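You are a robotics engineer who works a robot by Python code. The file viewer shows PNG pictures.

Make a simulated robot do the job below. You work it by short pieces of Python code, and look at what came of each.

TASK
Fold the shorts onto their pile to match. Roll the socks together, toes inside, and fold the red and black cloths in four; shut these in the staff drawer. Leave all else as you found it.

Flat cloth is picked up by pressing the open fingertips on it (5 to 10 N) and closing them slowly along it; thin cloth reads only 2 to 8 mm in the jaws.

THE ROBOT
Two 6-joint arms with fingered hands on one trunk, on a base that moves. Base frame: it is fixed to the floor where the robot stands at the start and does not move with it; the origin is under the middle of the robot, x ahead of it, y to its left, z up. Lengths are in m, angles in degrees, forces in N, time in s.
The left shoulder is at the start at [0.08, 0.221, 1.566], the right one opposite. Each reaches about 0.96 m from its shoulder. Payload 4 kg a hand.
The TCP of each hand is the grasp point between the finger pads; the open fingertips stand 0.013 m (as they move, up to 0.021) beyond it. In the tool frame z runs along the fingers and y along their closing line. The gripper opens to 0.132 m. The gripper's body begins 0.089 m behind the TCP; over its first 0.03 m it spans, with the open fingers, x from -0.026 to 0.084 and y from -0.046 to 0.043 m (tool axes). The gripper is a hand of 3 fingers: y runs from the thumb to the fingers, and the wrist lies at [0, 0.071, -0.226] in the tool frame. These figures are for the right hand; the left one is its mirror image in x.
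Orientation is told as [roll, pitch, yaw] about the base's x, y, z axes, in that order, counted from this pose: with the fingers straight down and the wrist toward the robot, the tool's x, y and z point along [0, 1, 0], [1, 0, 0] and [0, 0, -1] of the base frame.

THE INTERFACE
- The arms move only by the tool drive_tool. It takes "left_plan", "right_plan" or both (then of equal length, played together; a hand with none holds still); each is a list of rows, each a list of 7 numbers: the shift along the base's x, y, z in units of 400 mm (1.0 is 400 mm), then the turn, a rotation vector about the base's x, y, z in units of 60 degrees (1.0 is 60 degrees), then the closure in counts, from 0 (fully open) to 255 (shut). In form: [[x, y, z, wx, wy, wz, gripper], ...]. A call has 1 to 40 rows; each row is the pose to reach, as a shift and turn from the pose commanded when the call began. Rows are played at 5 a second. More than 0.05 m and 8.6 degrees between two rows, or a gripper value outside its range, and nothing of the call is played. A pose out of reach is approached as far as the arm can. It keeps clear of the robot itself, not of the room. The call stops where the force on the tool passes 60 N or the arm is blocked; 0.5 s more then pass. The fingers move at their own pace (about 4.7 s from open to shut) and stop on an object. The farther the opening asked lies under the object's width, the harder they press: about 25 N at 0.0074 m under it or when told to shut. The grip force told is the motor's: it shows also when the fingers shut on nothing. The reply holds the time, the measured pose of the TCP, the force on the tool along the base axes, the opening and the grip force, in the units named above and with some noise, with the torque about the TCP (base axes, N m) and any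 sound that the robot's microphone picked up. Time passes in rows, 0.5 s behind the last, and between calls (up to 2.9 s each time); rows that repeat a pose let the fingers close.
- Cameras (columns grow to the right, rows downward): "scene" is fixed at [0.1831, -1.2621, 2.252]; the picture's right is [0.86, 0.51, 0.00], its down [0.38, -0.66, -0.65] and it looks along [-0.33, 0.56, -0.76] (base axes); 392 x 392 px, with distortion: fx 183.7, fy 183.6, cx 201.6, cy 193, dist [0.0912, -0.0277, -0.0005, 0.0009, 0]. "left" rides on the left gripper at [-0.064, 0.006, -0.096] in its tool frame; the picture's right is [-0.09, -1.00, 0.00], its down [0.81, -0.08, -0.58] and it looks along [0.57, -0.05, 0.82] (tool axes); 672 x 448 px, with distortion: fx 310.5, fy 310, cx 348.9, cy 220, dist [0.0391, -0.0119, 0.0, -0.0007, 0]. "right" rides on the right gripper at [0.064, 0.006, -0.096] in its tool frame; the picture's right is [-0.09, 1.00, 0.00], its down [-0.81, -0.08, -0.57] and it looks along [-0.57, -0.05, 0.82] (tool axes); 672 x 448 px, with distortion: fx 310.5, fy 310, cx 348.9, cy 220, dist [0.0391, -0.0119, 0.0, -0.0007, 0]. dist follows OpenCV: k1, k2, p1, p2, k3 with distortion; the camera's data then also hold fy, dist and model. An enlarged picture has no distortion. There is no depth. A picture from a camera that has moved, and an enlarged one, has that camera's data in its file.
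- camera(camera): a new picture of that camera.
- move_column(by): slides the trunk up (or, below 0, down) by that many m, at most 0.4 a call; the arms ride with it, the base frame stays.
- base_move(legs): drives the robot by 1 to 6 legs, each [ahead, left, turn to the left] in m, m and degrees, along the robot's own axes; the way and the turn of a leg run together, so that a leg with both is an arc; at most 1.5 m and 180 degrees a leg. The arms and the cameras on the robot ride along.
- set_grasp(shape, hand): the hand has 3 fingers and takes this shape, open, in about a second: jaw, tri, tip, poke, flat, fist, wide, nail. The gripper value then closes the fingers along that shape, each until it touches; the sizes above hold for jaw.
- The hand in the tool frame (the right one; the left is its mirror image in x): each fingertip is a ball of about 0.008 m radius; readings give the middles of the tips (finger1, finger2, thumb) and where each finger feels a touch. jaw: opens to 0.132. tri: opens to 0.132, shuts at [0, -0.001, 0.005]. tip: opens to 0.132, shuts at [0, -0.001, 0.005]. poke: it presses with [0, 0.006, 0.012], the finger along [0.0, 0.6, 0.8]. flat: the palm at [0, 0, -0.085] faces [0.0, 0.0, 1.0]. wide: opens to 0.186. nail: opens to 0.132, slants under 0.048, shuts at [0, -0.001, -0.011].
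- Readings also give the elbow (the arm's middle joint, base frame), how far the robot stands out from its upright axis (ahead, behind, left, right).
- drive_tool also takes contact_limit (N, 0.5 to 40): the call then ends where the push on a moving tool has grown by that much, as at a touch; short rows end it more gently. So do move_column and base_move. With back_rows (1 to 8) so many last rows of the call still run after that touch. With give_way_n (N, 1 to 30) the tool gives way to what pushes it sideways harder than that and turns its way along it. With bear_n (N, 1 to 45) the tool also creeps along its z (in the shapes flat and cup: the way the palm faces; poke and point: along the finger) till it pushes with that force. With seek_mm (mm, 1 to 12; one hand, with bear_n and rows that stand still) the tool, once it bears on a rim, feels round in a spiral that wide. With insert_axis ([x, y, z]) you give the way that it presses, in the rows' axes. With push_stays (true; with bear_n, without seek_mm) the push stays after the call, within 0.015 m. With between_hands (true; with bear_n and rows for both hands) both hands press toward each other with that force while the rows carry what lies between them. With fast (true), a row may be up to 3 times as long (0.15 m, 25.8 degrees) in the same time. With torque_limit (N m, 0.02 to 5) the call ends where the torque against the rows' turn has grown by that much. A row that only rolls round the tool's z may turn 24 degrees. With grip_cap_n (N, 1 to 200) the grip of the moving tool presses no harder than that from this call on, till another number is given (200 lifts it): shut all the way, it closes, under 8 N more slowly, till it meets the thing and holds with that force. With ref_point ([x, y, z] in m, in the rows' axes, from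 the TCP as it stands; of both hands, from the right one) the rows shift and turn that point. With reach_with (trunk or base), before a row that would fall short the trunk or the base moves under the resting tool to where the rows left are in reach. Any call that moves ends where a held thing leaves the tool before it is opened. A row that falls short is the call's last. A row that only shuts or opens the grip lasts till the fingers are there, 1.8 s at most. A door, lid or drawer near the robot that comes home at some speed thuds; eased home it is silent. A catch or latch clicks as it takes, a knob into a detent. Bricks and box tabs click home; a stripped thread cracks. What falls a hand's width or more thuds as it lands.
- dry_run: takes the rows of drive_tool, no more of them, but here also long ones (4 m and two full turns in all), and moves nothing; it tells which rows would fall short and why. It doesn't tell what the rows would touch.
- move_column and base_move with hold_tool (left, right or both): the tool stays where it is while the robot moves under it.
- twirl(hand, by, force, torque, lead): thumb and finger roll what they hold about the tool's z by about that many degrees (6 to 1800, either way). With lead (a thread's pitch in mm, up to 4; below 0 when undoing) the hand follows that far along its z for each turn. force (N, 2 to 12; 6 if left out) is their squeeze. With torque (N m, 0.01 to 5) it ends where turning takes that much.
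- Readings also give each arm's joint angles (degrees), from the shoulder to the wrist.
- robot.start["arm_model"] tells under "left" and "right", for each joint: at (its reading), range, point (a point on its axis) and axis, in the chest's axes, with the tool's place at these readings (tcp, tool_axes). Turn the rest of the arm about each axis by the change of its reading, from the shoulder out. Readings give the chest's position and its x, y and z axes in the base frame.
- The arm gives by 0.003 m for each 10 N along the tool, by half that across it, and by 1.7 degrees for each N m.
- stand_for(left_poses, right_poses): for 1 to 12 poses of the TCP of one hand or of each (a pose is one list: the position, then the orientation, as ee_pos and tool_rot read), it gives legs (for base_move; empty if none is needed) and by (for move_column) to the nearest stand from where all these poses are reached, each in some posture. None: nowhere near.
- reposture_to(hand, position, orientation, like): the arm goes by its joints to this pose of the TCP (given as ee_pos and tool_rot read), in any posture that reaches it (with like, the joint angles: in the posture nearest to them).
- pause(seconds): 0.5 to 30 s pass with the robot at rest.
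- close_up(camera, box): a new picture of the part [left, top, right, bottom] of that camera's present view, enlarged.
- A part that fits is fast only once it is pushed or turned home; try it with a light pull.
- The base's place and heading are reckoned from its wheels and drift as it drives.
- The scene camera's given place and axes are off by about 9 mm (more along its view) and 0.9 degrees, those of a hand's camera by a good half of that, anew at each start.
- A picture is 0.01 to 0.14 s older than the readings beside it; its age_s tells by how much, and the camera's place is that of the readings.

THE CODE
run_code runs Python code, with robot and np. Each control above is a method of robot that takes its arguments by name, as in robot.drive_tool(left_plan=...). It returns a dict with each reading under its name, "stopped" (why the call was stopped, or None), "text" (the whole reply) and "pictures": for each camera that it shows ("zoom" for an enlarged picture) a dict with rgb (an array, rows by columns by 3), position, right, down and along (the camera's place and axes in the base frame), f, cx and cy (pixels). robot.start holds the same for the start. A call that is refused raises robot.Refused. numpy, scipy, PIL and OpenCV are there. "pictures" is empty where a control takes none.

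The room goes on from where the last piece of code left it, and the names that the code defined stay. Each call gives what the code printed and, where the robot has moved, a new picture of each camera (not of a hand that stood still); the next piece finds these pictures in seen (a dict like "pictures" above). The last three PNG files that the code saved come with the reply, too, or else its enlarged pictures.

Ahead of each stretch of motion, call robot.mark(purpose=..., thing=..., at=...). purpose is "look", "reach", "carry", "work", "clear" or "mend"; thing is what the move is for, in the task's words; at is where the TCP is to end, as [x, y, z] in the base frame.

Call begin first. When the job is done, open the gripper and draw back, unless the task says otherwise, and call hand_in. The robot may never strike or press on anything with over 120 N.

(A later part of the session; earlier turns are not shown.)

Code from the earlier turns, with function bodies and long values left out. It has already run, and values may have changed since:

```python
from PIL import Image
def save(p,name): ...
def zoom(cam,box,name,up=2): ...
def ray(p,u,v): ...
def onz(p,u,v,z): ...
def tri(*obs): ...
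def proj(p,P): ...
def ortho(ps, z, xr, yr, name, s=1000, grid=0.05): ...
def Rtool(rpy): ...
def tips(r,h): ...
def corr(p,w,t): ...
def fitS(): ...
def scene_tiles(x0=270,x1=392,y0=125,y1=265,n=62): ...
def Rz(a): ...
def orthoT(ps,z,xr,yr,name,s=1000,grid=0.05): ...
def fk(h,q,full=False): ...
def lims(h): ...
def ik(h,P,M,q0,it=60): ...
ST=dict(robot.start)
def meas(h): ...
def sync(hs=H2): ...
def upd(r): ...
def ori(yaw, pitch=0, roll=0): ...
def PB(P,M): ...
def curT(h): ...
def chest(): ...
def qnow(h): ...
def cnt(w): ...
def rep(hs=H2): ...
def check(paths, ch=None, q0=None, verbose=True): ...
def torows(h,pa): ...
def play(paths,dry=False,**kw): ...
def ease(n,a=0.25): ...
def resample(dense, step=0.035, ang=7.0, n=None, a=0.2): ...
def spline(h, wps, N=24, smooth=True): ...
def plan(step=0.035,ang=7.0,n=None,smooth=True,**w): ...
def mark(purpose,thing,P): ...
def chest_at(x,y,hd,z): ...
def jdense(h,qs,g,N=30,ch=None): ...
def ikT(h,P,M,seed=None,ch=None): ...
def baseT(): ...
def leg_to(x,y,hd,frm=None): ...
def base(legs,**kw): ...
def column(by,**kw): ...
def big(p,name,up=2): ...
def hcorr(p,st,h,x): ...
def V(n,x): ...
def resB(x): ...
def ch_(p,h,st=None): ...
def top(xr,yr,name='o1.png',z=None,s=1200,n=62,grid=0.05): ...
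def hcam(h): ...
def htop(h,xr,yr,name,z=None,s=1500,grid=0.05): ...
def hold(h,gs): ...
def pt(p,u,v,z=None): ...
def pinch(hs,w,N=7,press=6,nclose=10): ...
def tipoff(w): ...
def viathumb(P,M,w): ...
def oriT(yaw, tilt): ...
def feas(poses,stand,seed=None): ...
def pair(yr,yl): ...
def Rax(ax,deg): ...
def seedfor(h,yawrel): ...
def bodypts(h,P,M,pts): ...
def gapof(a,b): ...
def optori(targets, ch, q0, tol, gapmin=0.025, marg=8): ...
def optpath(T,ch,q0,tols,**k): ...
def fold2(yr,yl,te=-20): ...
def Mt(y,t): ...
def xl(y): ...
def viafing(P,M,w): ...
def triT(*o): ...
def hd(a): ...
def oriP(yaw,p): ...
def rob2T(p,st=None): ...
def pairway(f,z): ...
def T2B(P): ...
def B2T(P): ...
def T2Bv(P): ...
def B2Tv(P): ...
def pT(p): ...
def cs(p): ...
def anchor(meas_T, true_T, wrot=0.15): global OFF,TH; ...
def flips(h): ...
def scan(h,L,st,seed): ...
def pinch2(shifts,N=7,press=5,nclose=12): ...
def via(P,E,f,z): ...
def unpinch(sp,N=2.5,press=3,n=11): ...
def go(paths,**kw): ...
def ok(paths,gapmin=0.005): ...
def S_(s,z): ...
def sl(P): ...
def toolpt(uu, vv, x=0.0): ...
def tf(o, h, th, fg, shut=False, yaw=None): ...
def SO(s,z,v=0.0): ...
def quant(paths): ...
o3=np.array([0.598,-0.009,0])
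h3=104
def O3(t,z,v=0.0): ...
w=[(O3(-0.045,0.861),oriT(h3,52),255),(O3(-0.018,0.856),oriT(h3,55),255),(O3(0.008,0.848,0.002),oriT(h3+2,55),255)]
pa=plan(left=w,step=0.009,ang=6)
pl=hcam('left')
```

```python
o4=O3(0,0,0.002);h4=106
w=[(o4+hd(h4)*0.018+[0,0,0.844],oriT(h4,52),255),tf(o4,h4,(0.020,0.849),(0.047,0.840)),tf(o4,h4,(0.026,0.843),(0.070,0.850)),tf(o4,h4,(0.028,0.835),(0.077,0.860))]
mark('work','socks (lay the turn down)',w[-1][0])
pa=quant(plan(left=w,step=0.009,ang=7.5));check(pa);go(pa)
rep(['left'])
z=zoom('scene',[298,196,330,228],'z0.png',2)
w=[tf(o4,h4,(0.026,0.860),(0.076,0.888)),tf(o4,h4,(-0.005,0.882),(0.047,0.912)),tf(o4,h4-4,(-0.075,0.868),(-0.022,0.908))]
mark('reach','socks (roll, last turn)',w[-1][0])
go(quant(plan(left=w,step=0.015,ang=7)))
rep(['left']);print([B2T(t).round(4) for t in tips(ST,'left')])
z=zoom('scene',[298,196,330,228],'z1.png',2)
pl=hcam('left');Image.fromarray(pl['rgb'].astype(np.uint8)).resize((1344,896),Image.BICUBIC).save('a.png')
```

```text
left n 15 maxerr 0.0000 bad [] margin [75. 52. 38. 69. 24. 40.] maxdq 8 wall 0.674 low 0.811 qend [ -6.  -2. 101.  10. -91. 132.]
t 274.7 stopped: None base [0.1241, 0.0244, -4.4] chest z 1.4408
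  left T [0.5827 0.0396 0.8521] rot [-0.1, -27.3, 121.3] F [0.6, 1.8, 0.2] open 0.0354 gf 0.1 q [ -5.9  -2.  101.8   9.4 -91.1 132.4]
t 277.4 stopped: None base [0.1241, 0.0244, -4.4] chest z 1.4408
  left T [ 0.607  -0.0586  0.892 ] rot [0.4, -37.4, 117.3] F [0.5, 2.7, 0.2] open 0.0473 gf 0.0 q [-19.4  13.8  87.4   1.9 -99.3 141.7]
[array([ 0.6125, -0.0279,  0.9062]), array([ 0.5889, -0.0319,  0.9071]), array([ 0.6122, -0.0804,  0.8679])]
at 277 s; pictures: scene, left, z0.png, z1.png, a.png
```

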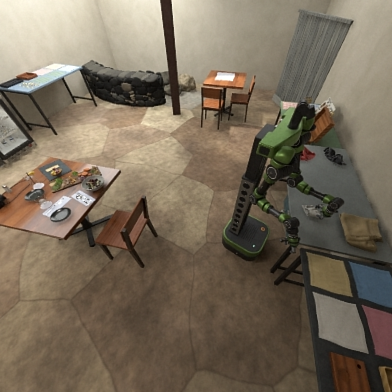

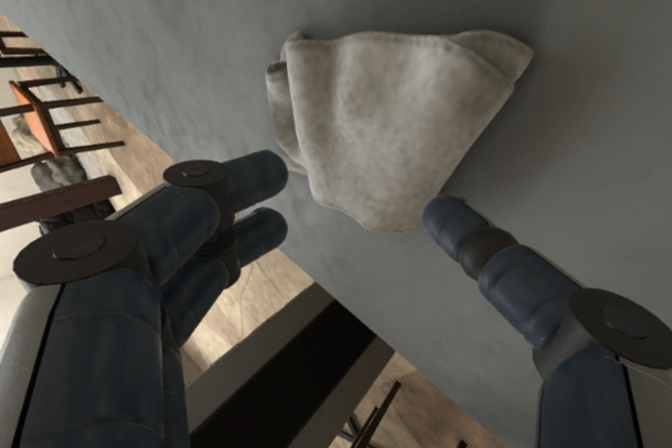

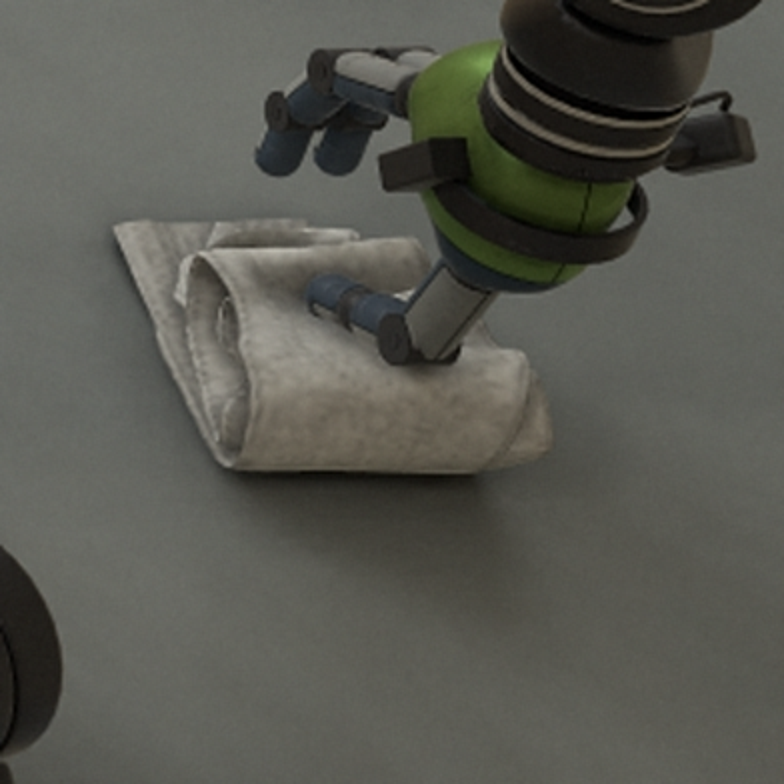

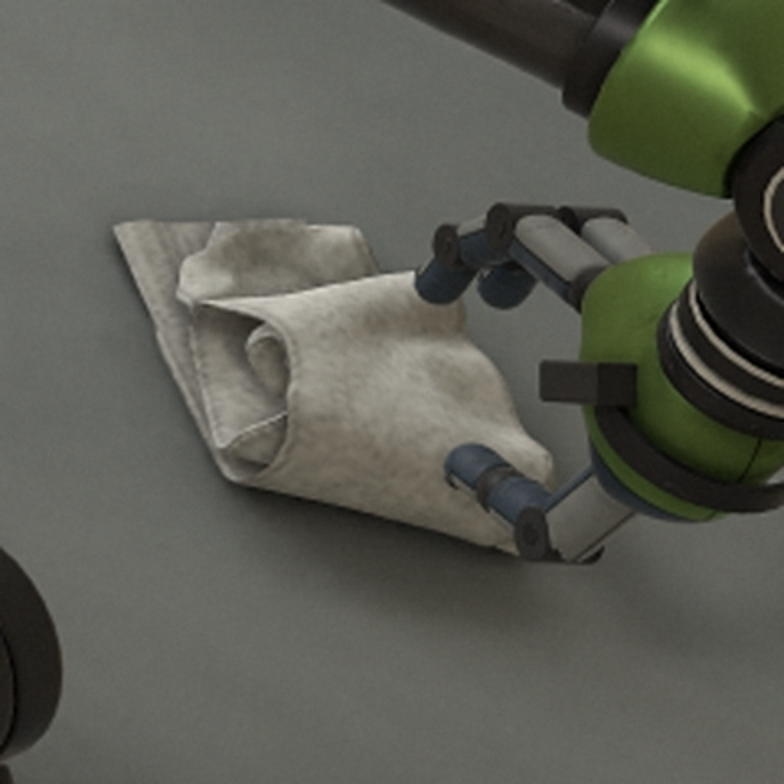

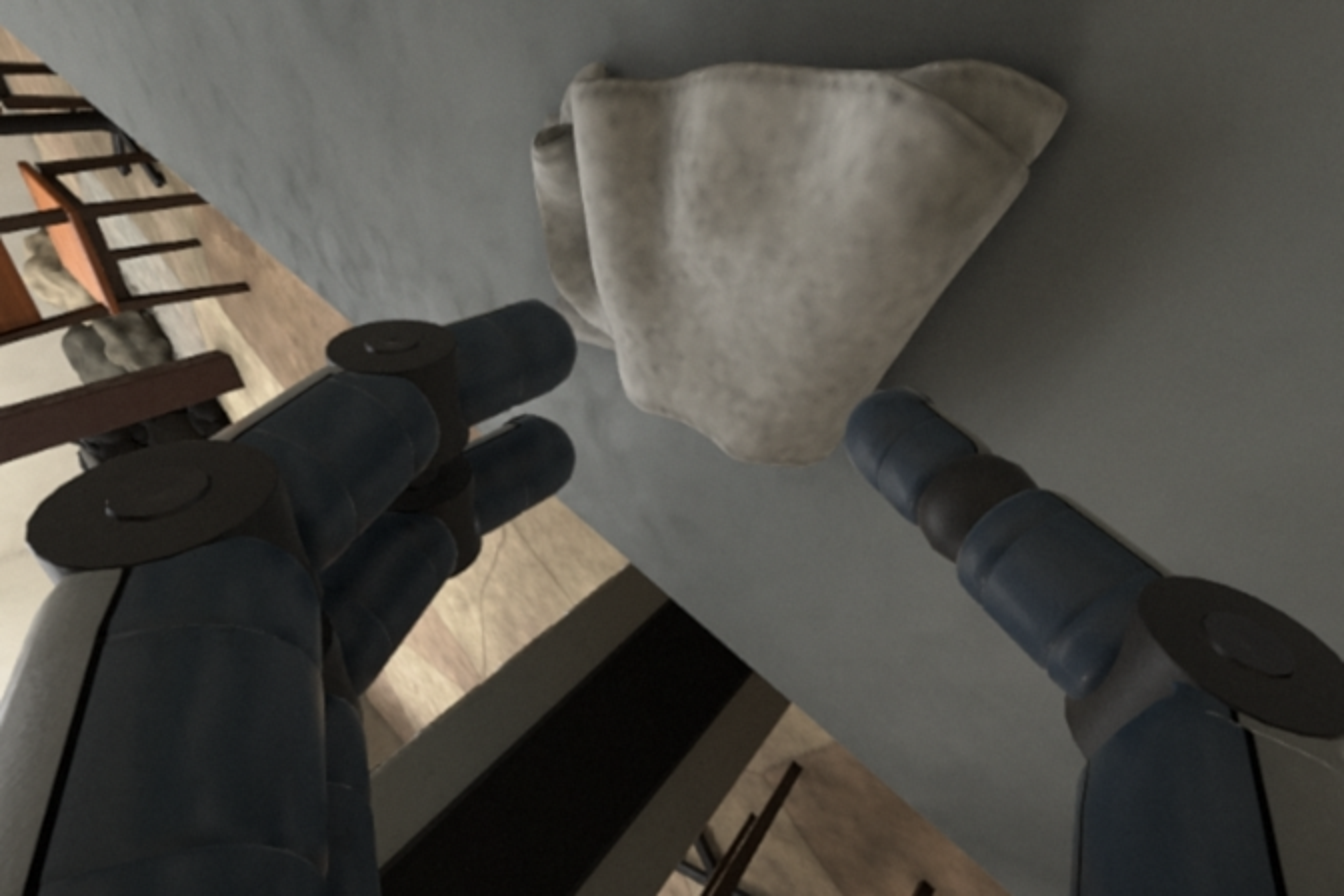

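```python
zs=cs(z)
def t4(P): d=np.array(P)-o4;return np.round([d@hd(h4),d@hd(h4+90),P[2]],4)
for n,(a,b) in {'front inner':((195,302),(632,402)),'rear inner':((245,487),(815,462)),'top inner':((292,350),(735,460))}.items():
    X,e=triT((zs,*a),(pl,b[0]/2,b[1]/2));print(n,X,t4(X),e)
for zz in (0.808,0.815,0.825): print(zz,'rear outer A',t4(pt(pl,1030/2,170/2,zz)),'B heel',t4(pt(pl,1066/2,103/2,zz)),'rear mid',t4(pt(pl,935/2,300/2,zz)),t4(pt(zs,400,521,zz)))
for zz in (0.83,0.84,0.85): print(zz,'front outer',t4(pt(pl,574/2,82/2,zz)),'front mid',t4(pt(zs,330,285,zz)),t4(pt(pl,592/2,250/2,zz)))
for n,(a,b) in {'cuffA in':(113,228),'cuffA out':(305,220),'cuffB out':(360,230),'cuffB in':(182,265)}.items(): print(n,t4(pt(zs,a,b,0.808)))
```

```text
front inner [0.539  0.0028 0.8322] [0.0275 0.0515 0.8322] [0.0019, 0.0019]
rear inner [ 0.5551 -0.0641  0.8164] [-0.0412  0.0544  0.8164] [0.0028, 0.0028]
top inner [ 0.5612 -0.0412  0.8543] [-0.0209  0.0423  0.8543] [0.0095, 0.0095]
0.808 rear outer A [-0.0722 -0.0328  0.808 ] B heel [-0.0749 -0.0457  0.808 ] rear mid [-5.95e-02 -4.00e-04  8.08e-01] [-0.0561 -0.0031  0.808 ]
0.815 rear outer A [-0.0735 -0.0338  0.815 ] B heel [-0.0761 -0.0462  0.815 ] rear mid [-0.0614 -0.0028  0.815 ] [-0.0607  0.0022  0.815 ]
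0.825 rear outer A [-0.0753 -0.0352  0.825 ] B heel [-0.0778 -0.0468  0.825 ] rear mid [-0.0641 -0.0062  0.825 ] [-0.0672  0.0096  0.825 ]
0.83 front outer [ 0.0454 -0.0427  0.83  ] front mid [ 0.0376 -0.0067  0.83  ] [0.0424 0.0028 0.83  ]
0.84 front outer [ 0.0348 -0.0436  0.84  ] front mid [0.0304 0.0009 0.84  ] [ 0.032  -0.0014  0.84  ]
0.85 front outer [ 0.0241 -0.0446  0.85  ] front mid [0.0231 0.0085 0.85  ] [ 0.0215 -0.0057  0.85  ]
cuffA in [0.0843 0.0508 0.808 ]
cuffA out [ 0.0855 -0.0269  0.808 ]
cuffB out [ 0.0798 -0.0466  0.808 ]
cuffB in [0.0653 0.0308 0.808 ]
at 277 s; pictures: none, as the robot has not moved
```

```python
o5=o4+hd(h4+90)*0.002;h5=101
w=[tf(o5,h5,(-0.092,0.830),(-0.040,0.876)),tf(o5,h5,(-0.084,0.8115),(-0.033,0.862)),tf(o5,h5,(-0.064,0.8093),(-0.018,0.855)),tf(o5,h5,(-0.044,0.8093),(-0.005,0.846)),tf(o5,h5,(-0.028,0.8093),(0.003,0.837))]
mark('reach','socks (roll, last turn)',w[-1][0])
pa=quant(plan(left=w,step=0.011,ang=6));check(pa);go(pa)
rep(['left']);print([t4(B2T(t)) for t in tips(ST,'left')])
z=zoom('scene',[298,196,330,228],'z1.png',2)
pl=hcam('left');Image.fromarray(pl['rgb'].astype(np.uint8)).resize((1344,896),Image.BICUBIC).save('a.png')
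```

```text
left n 12 maxerr 0.0001 bad [] margin [ 84.  78.  61. 161.  17.  29.] maxdq 4 wall 0.702 low 0.810 qend [-18.  12.  78.  -1. -91. 139.]
t 280.3 stopped: None base [0.1241, 0.0244, -4.4] chest z 1.4408
  left T [ 0.5981 -0.0253  0.8266] rot [0.2, -42.0, 116.3] F [0.7, 1.8, 0.9] open 0.0206 gf 5.8 q [-18.5  11.5  78.4  -1.2 -91.4 139.3]
[array([-0.0043, -0.0107,  0.8335]), array([-0.0019,  0.0133,  0.8339]), array([-0.0241,  0.0034,  0.8171])]
at 281 s; pictures: scene, left, z1.png, a.png
```

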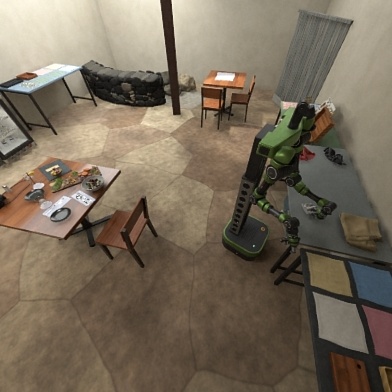

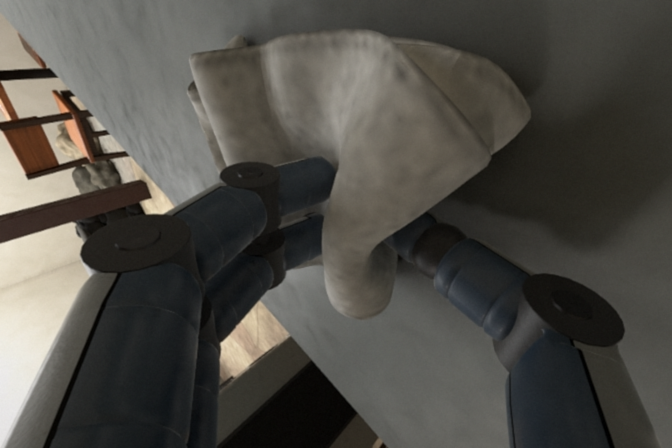

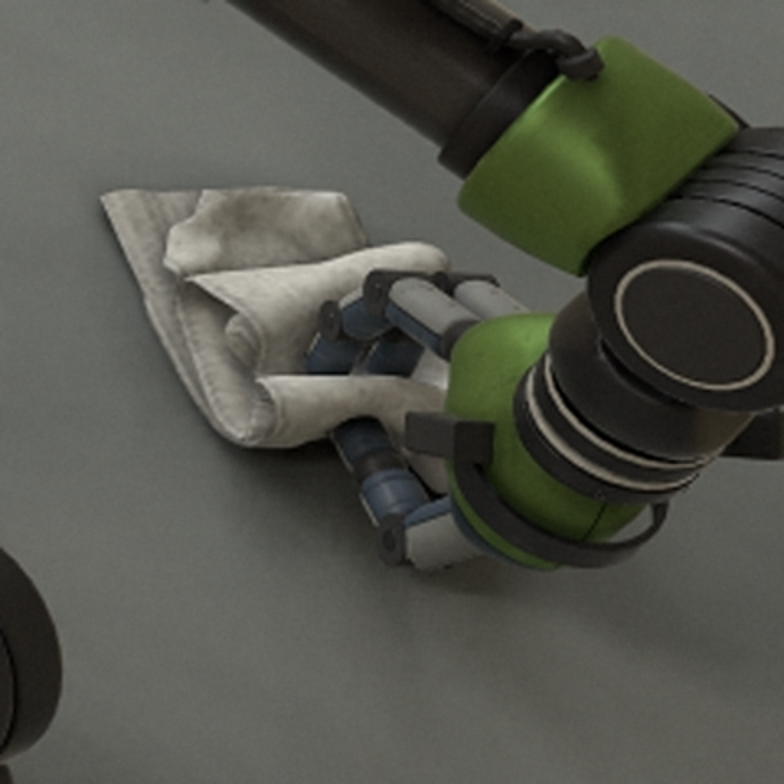

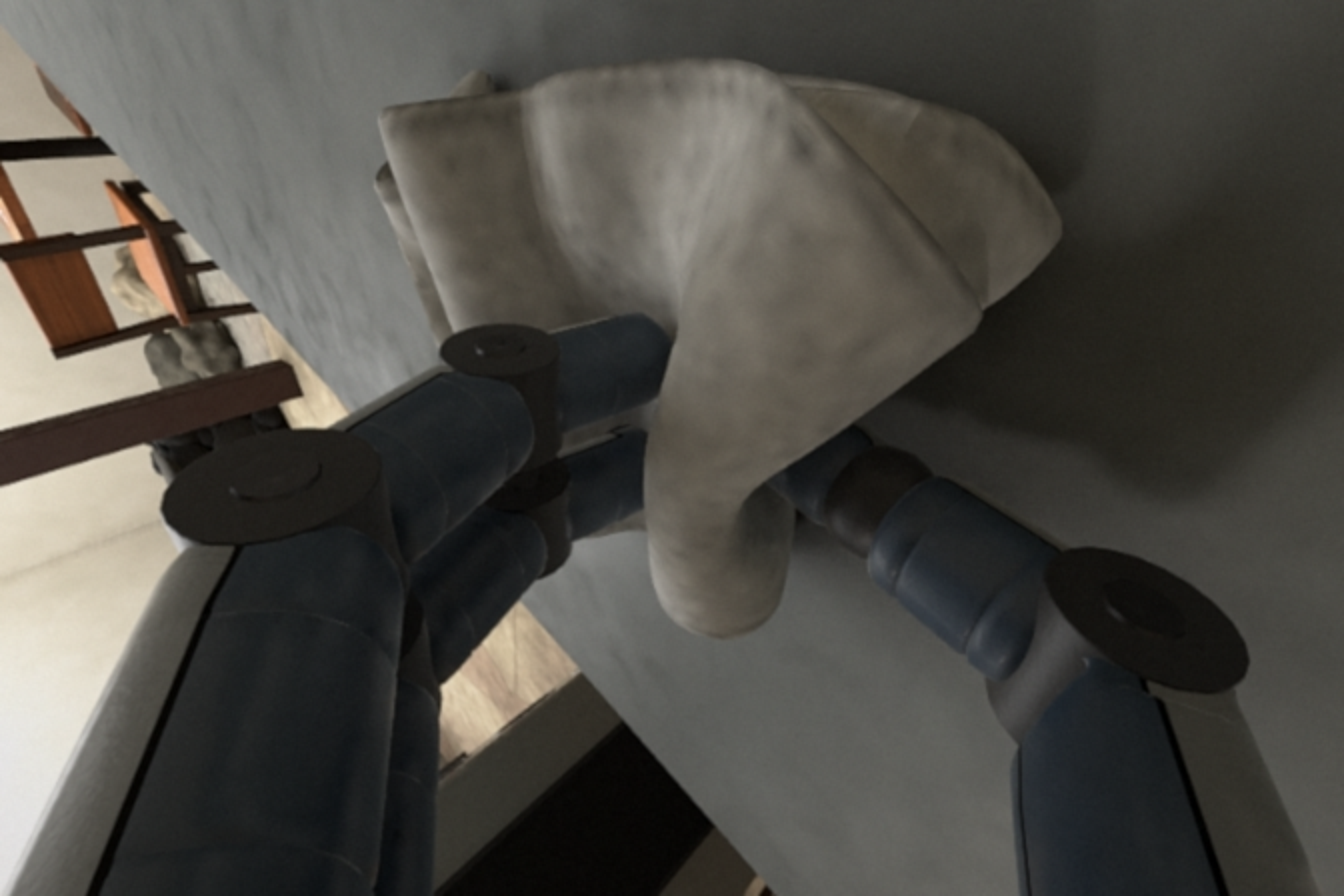

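```python
def O5(t,z,v=0.0): return o4+hd(h4)*t+hd(h4+90)*(v+0.002)+[0,0,z]
mark('work','socks (roll, last turn)',O5(0.088,0.848))
go({'left':hold('left',[255,255])})
w=[(O5(-0.007,0.842),oriT(102,-18),255),(O5(0.010,0.863),oriT(104,12),255),(O5(0.036,0.869),oriT(106,42),255),(O5(0.064,0.861),oriT(107,55),255),(O5(0.088,0.847),oriT(108,55),255)]
pa=plan(left=w,step=0.011,ang=7);check(pa);go(pa)
rep(['left']);print([t4(B2T(t)) for t in tips(ST,'left')])
z=zoom('scene',[294,190,326,222],'z1.png',2)
pl=hcam('left');Image.fromarray(pl['rgb'].astype(np.uint8)).resize((1344,896),Image.BICUBIC).save('a.png')
```

```text
left n 21 maxerr 0.0001 bad [] margin [59. 51. 39. 71. 14. 33.] maxdq 8 wall 0.691 low 0.811 qend [  48.  -11.   82.   92. -101.   72.]
t 286.0 stopped: None base [0.1241, 0.0244, -4.4] chest z 1.4408
  left T [0.5702 0.0751 0.847 ] rot [0.2, 54.9, 123.2] F [1.3, -2.4, 1.6] open 0.0146 gf 25.6 q [  48.   -11.5   82.6   91.3 -101.6   71.8]
[array([ 0.0935, -0.0105,  0.8367]), array([0.0909, 0.0142, 0.8378]), array([0.0816, 0.0017, 0.856 ])]
at 286 s; pictures: scene, left, z1.png, a.png
```

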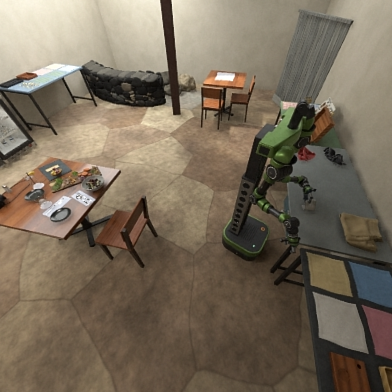

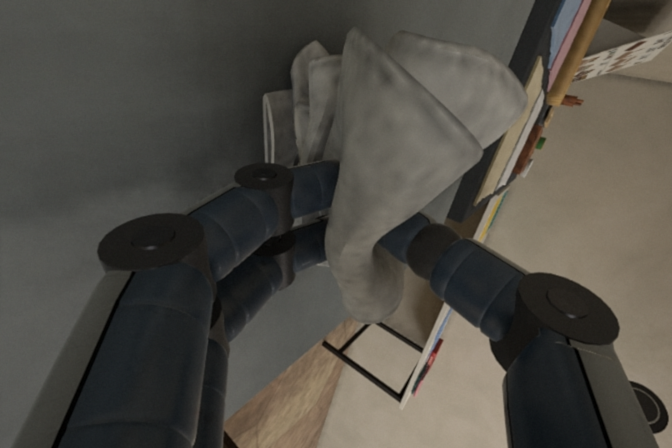

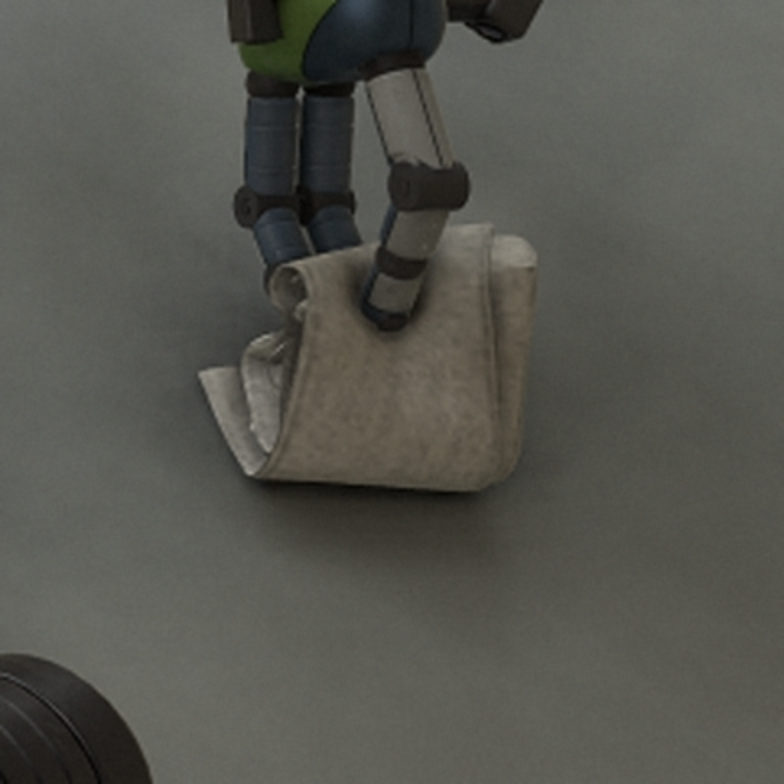

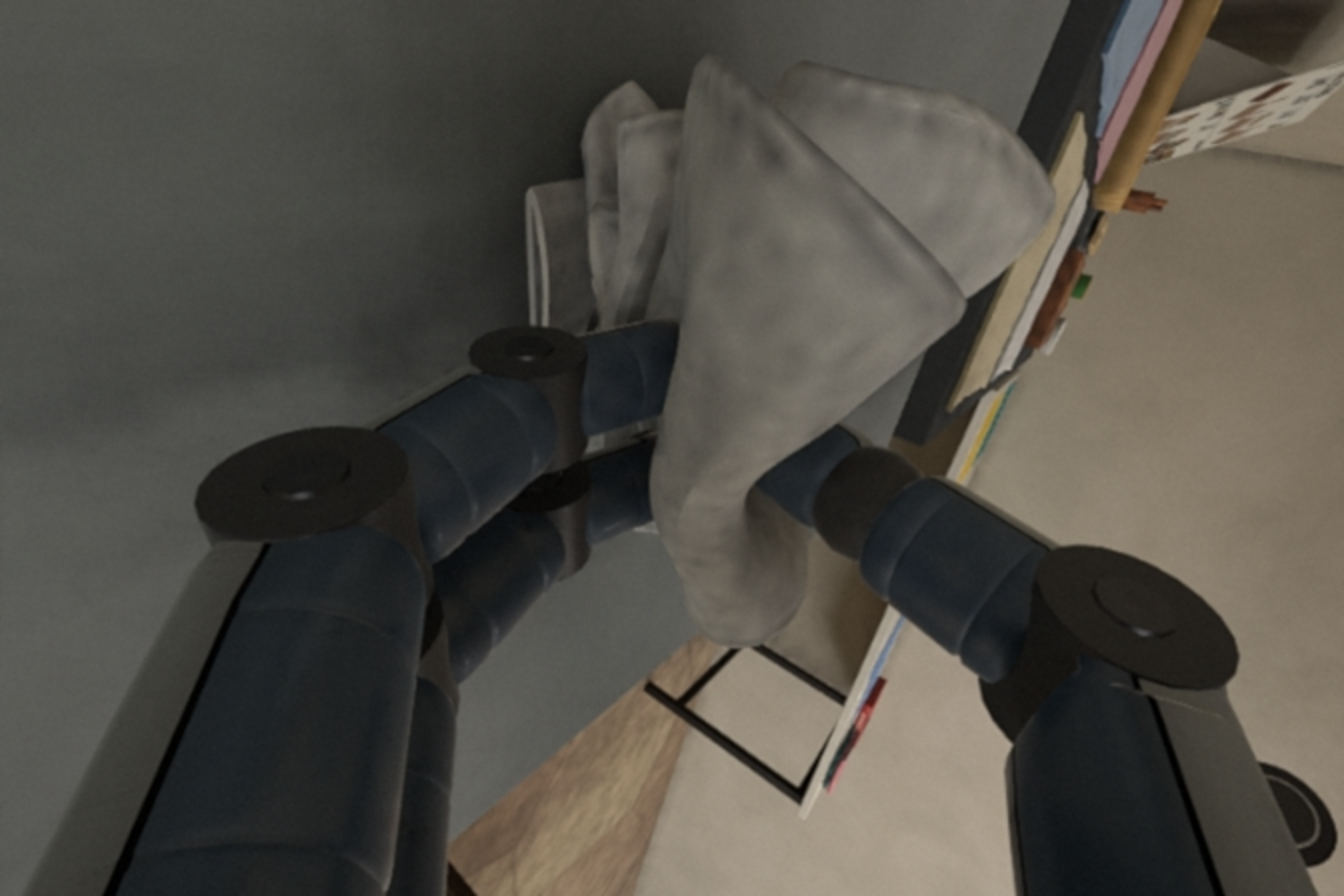

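```python
o6=O5(0,0);h6=107
w=[(o6+hd(h6)*0.098+[0,0,0.840],oriT(h6,52),255),tf(o6,h6,(0.098,0.848),(0.128,0.830)),tf(o6,h6,(0.104,0.842),(0.155,0.834)),tf(o6,h6,(0.106,0.832),(0.165,0.850))]
mark('work','socks (lay the roll on its cuffs)',w[-1][0])
pa=quant(plan(left=w,step=0.009,ang=7.5));check(pa);go(pa)
rep(['left'])
z=zoom('scene',[292,188,324,220],'z0.png',2)
w=[tf(o6,h6,(0.105,0.86),(0.164,0.880)),tf(o6,h6,(0.10,0.905),(0.158,0.925))]
mark('clear','socks',w[-1][0])
go(quant(plan(left=w,step=0.02,ang=7)))
rep(['left'])
z=zoom('scene',[292,188,324,220],'z1.png',2)
pl=hcam('left');Image.fromarray(pl['rgb'].astype(np.uint8)).resize((1344,896),Image.BICUBIC).save('a.png')
```

```text
left n 13 maxerr 0.0000 bad [] margin [58. 49. 35. 73. 13. 56.] maxdq 8 wall 0.643 low 0.807 qend [ 12. -13. 111.  21. -89. 116.]
t 289.3 stopped: None base [0.1241, 0.0244, -4.4] chest z 1.4408
  left T [0.5558 0.1195 0.8466] rot [0.0, -17.0, 122.3] F [0.0, 1.2, 1.9] open 0.0444 gf 0.0 q [ 12.2 -12.9 112.   20.9 -89.1 115.9]
t 290.8 stopped: None base [0.1241, 0.0244, -4.4] chest z 1.4408
  left T [0.5574 0.113  0.9191] rot [-0.1, -18.9, 122.3] F [-0.1, 1.4, -0.3] open 0.0437 gf 0.1 q [   9.7  -10.2  121.9   19.1 -101.   122.3]
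at 291 s; pictures: scene, left, z0.png, z1.png, a.png
```

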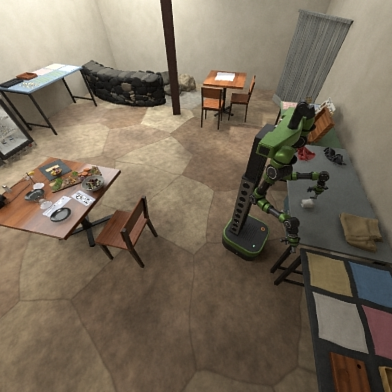

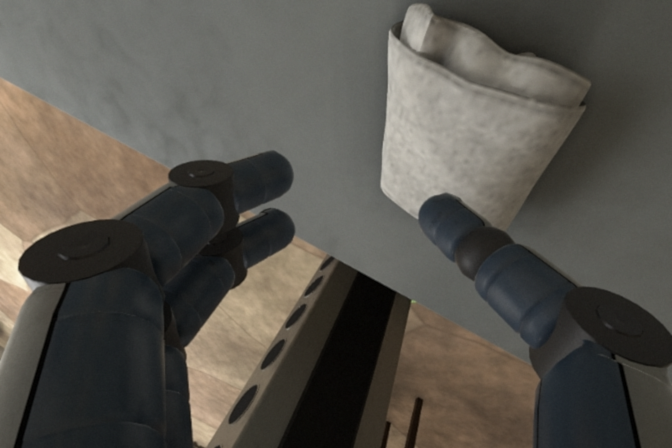

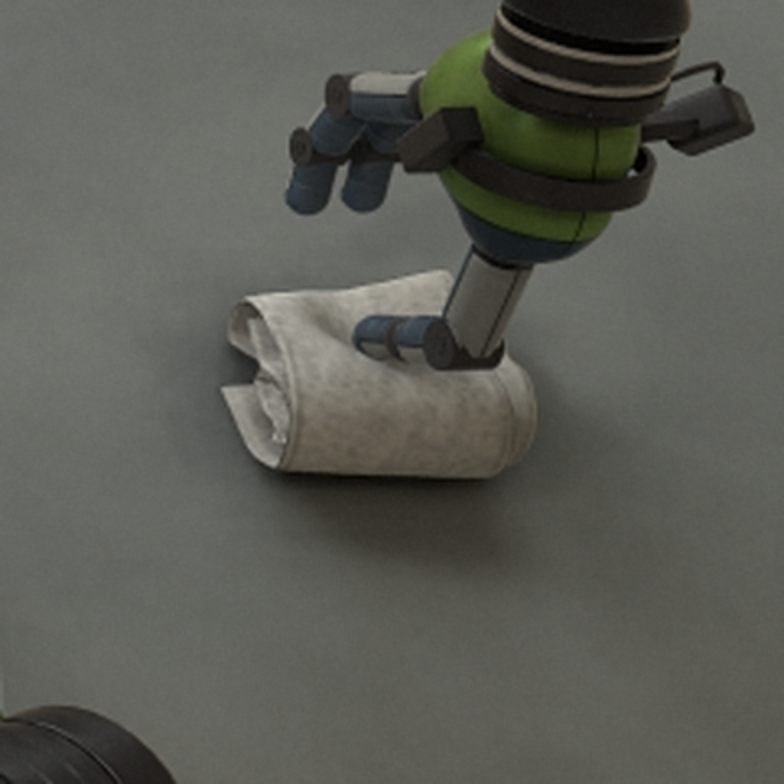

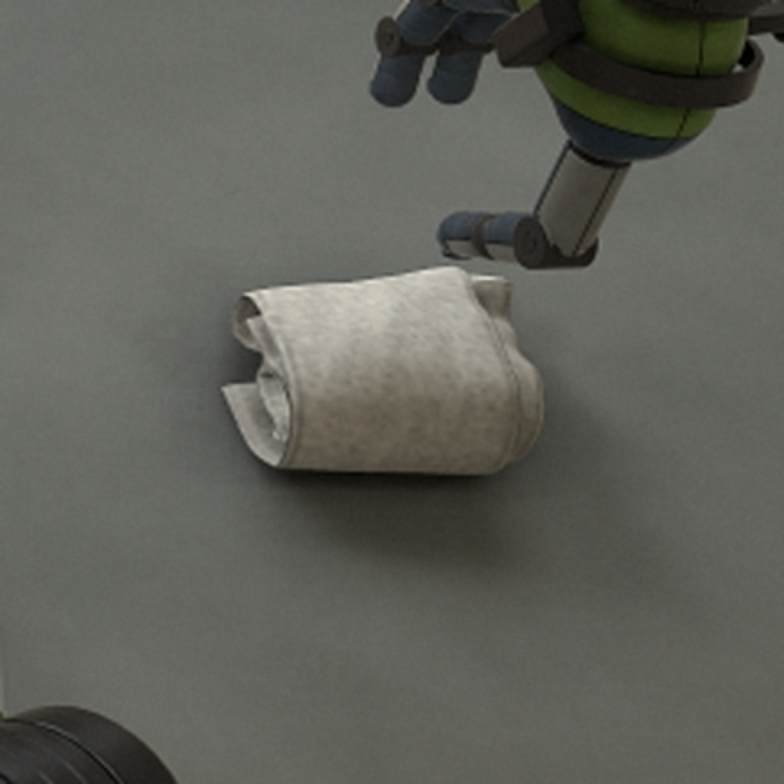

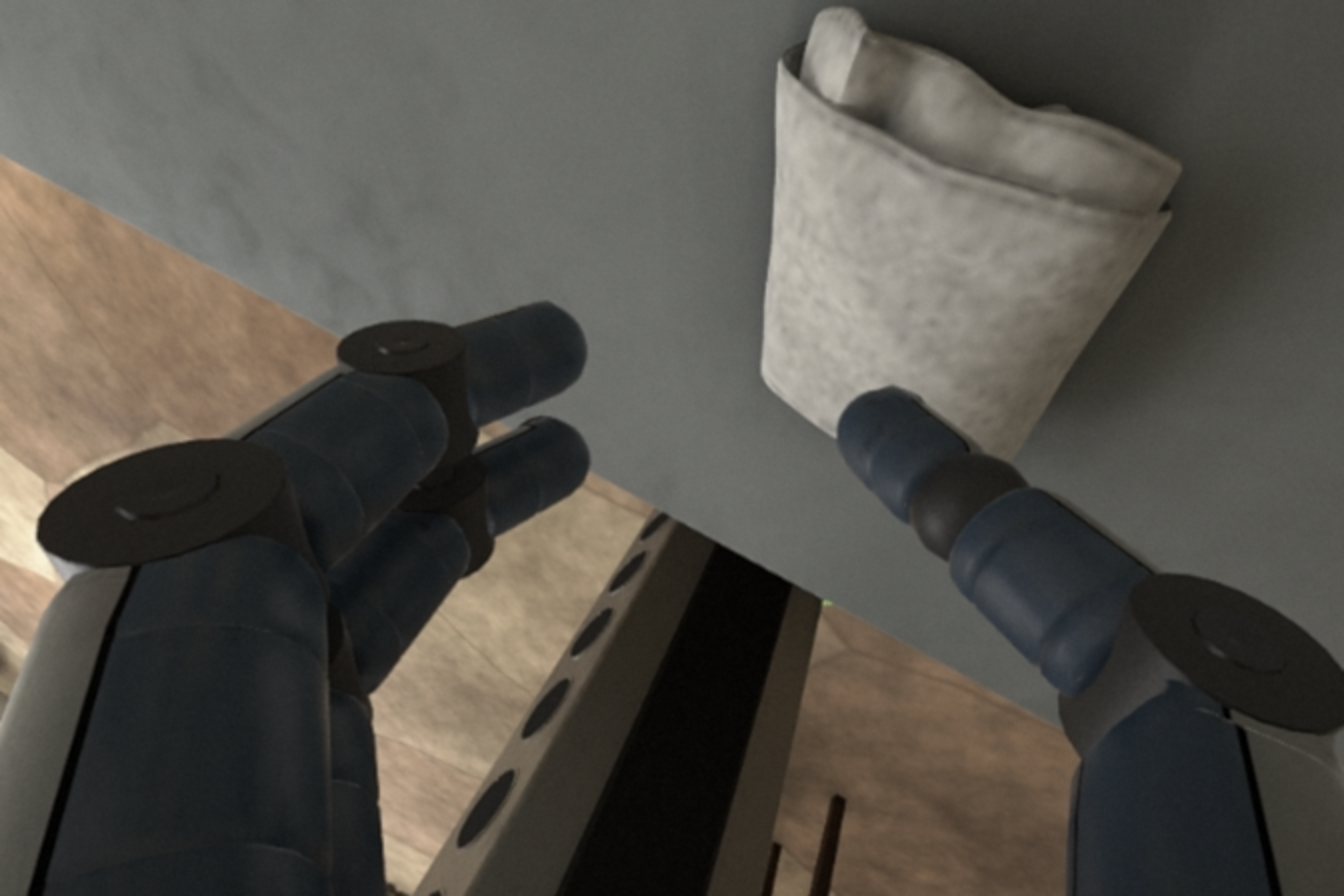

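```python
zs=cs(z)
for n,(a,b) in {'front inner':((243,296),(763,372)),'front outer':((462,268),(778,62)),'rear outer':((505,468),(1170,210)),'B front outer':((508,282),(835,10))}.items():
    X,e=triT((zs,*a),(pl,b[0]/2,b[1]/2));print(n,X,t4(X),e)
print('cuff in',pt(zs,222,388,0.804),'rear inner',pt(zs,283,468,0.815))
z1=zoom('scene',[290,140,324,174],'z1.png',2)
z2=zoom('scene',[318,140,352,174],'z2.png',2)
ps=top((0.42,1.14),(0.55,1.2),'o1.png',s=1200,n=50)
```

```text
front inner [0.5195 0.1104 0.8242] [0.1363 0.0405 0.8242] [0.0001, 0.0001]
front outer [0.6026 0.1428 0.8304] [ 0.1446 -0.0483  0.8304] [0.0021, 0.0021]
rear outer [0.6101 0.0442 0.8239] [ 0.0477 -0.0283  0.8239] [0.0002, 0.0002]
B front outer [0.617  0.1346 0.835 ] [ 0.1327 -0.0598  0.835 ] [0.0019, 0.0019]
cuff in [0.5161 0.0775 0.804 ] rear inner [0.5303 0.0312 0.815 ]
at 291 s; pictures: z1.png, z2.png, o1.png
```

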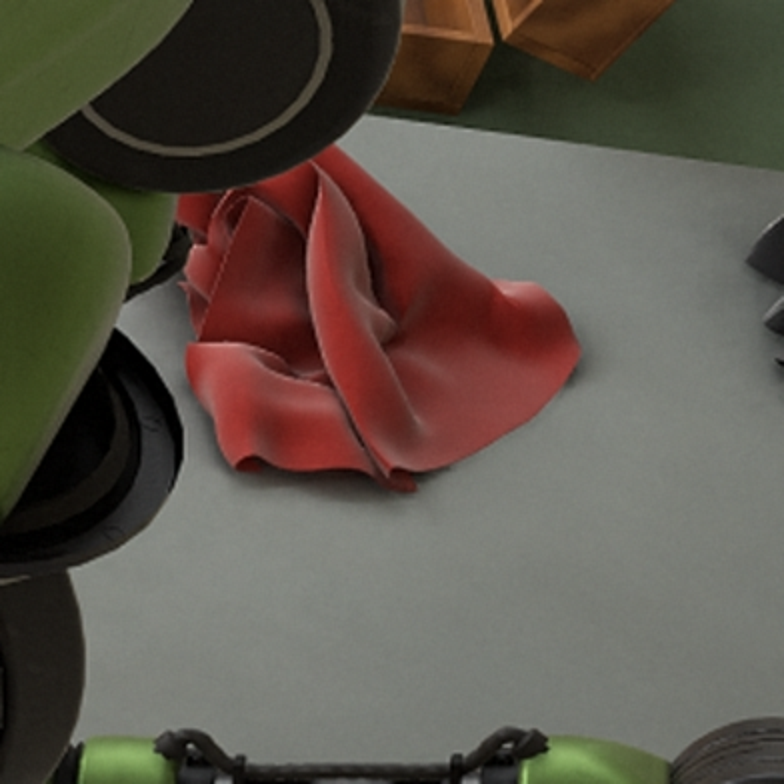

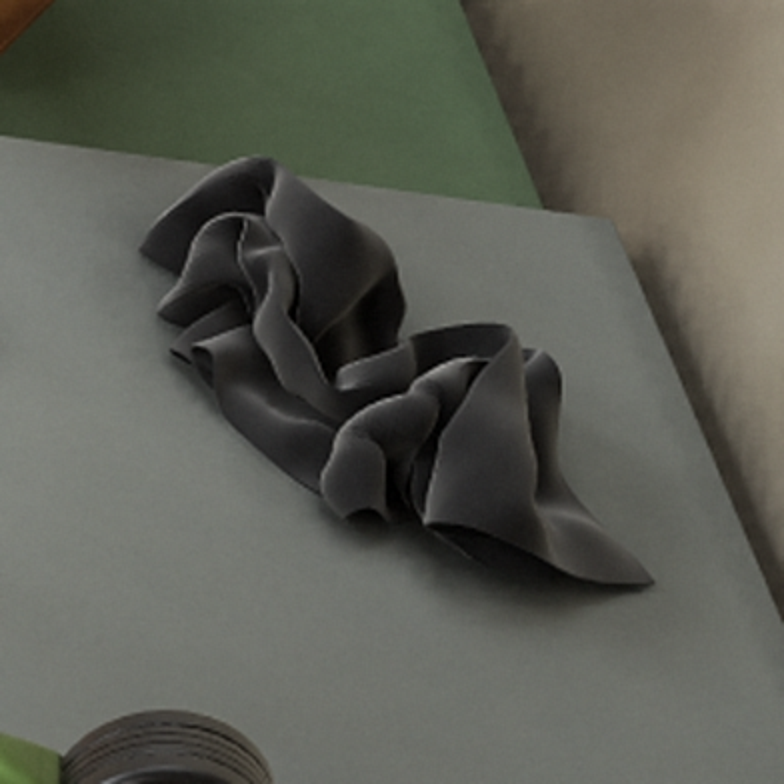

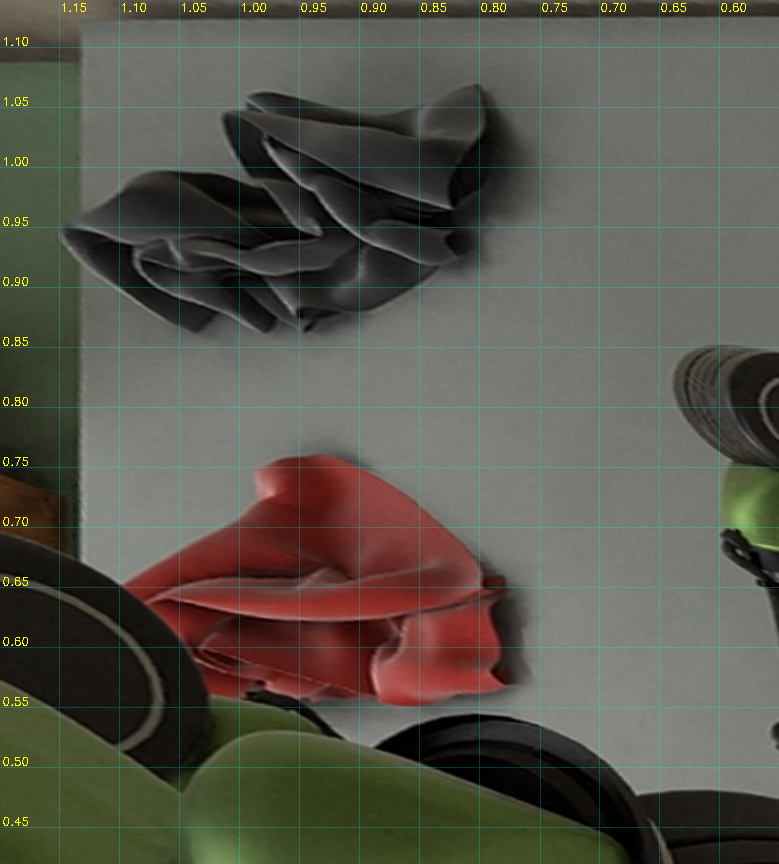

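```python
ROLL=dict(c=np.array([0.566,0.083]),h=107)
print(lims('left'),lims('right'));print(robot.start['arm_model']['left']);print(ST['chest position'],robot.start['chest position'])
```

```text
[[-107.  107.]
 [ -66.  124.]
 [   2.  147.]
 [-164.  164.]
 [-115.  115.]
 [-172.  172.]] [[-107.  107.]
 [ -66.  124.]
 [   2.  147.]
 [-164.  164.]
 [-115.  115.]
 [-172.  172.]]
{'at': [11.73, 17.55, 0.0, 56.93, -8.06, -113.53, -12.37], 'range': [[-107.0, 107.0], [-66.0, 124.0], [0.0, 0.0], [2.0, 147.0], [-164.0, 164.0], [-115.0, 115.0], [-172.0, 172.0]], 'point': [[0.0762, 0.22, 0.104], [0.0764, 0.2201, 0.0004], [0.1099, 0.227, -0.1068], [0.2234, 0.2506, -0.3453], [0.3168, 0.27, -0.4109], [0.5364, 0.3156, -0.4726], [0.4917, 0.3155, -0.5265]], 'axis': [[-0.0023, -0.0005, 1.0], [0.2033, -0.9791, 0.0], [0.0, 0.0, 0.0], [0.2033, -0.9791, 0.0], [-0.944, -0.196, 0.2653], [0.1649, -0.977, -0.1351], [0.6388, 0.0014, 0.7694]], 'slides': [False, False, False, False, False, False, False], 'tcp': [0.4669, 0.3152, -0.6986], 'tool_axes': [[-0.0001, 1.0, -0.0017], [1.0, 0.0001, 0.0052], [0.0052, -0.0017, -1.0]]}
[0.1283, 0.0248, 1.4408] [0.0036, 0.0008, 1.5654]
at 291 s; pictures: none, as the robot has not moved
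```

```python
st=(0.17,0.72,0,1.4408);b0=baseT()
def carry(P,M,st,b0=None):
    # pose that, held rigidly, becomes (P,M) once the base stands at st
    b0=baseT() if b0 is None else b0
    R=Rz(np.radians(b0[2]-st[2]));return np.array([b0[0],b0[1],0])+R@(np.array(P,float)-[st[0],st[1],0]),R@M
TL=([0.67,0.97,1.04],ori(100,12));TR=([0.56,0.66,1.04],ori(115,0))
L=carry(*TL,st);R=carry(*TR,st);print(L[0],R[0])
pa=plan(left=[(L[0],L[1],cnt(0.07))],right=[(R[0],R[1],cnt(0.07))]);pa=quant(pa);check(pa)
```

```text
[0.66212562 0.04590337 1.04      ] [ 0.45345315 -0.20837168  1.04      ]
left n 12 maxerr 0.0001 bad [] margin [ 92.  57.  23. 116.   2.  50.] maxdq 3 wall 0.726 low 0.935 qend [  15.    7.  122.   48. -113.  106.]
right n 12 maxerr 0.0723 bad [8, 9, 10, 11] margin [ 68.  47.  11. 111.   0.  22.] maxdq 8 wall 0.506 low 0.962 qend [ -39.    6.  125.  -53. -115. -111.]
 arm gap 0.191
at 291 s; pictures: none, as the robot has not moved
```

```python
mark('reach','red cloth',TL[0])
column(0.11);print(ST['chest position'])
TR=([0.58,0.62,1.04],ori(120,0))
L=carry(*TL,st);R=carry(*TR,st)
pa=quant(plan(left=[(L[0],L[1],cnt(0.07))],right=[(R[0],R[1],cnt(0.07))]));check(pa);go(pa)
base([leg_to(*st[:3])]);rep()
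pl=hcam('left');pr=hcam('right');big(pl,'a.png');big(pr,'b.png')
```

```text
[0.1282, 0.0248, 1.5504]
left n 10 maxerr 0.0000 bad [] margin [ 92.  57.  26. 120.  14.  51.] maxdq 4 wall 0.726 low 1.040 qend [ 15.   0. 110.  44. -99.  92.]
right n 10 maxerr 0.0000 bad [] margin [ 75.  47.  17. 122.   7.  23.] maxdq 8 wall 0.506 low 1.063 qend [ -32.   -4.  115.  -42. -108. -103.]
 arm gap 0.223
base T [ 0.1674  0.7012 -0.1376] None
t 300.8 stopped: None base [-0.0095, 0.7353, 15.3] chest z 1.5503
  left T [0.6675 0.9512 1.0398] rot [-11.6, 2.0, 115.2] F [0.7, -0.9, -0.8] open 0.0694 gf 0.0 q [ 15.2  -0.3 110.8  43.6 -99.5  92.6]
  right T [0.5767 0.6016 1.0405] rot [-0.1, 0.1, 135.0] F [-0.1, -0.1, 0.2] open 0.0698 gf 0.1 q [ -31.9   -4.2  116.2  -42.6 -107.8 -102.9]
at 301 s; pictures: scene, right, left, a.png, b.png
```

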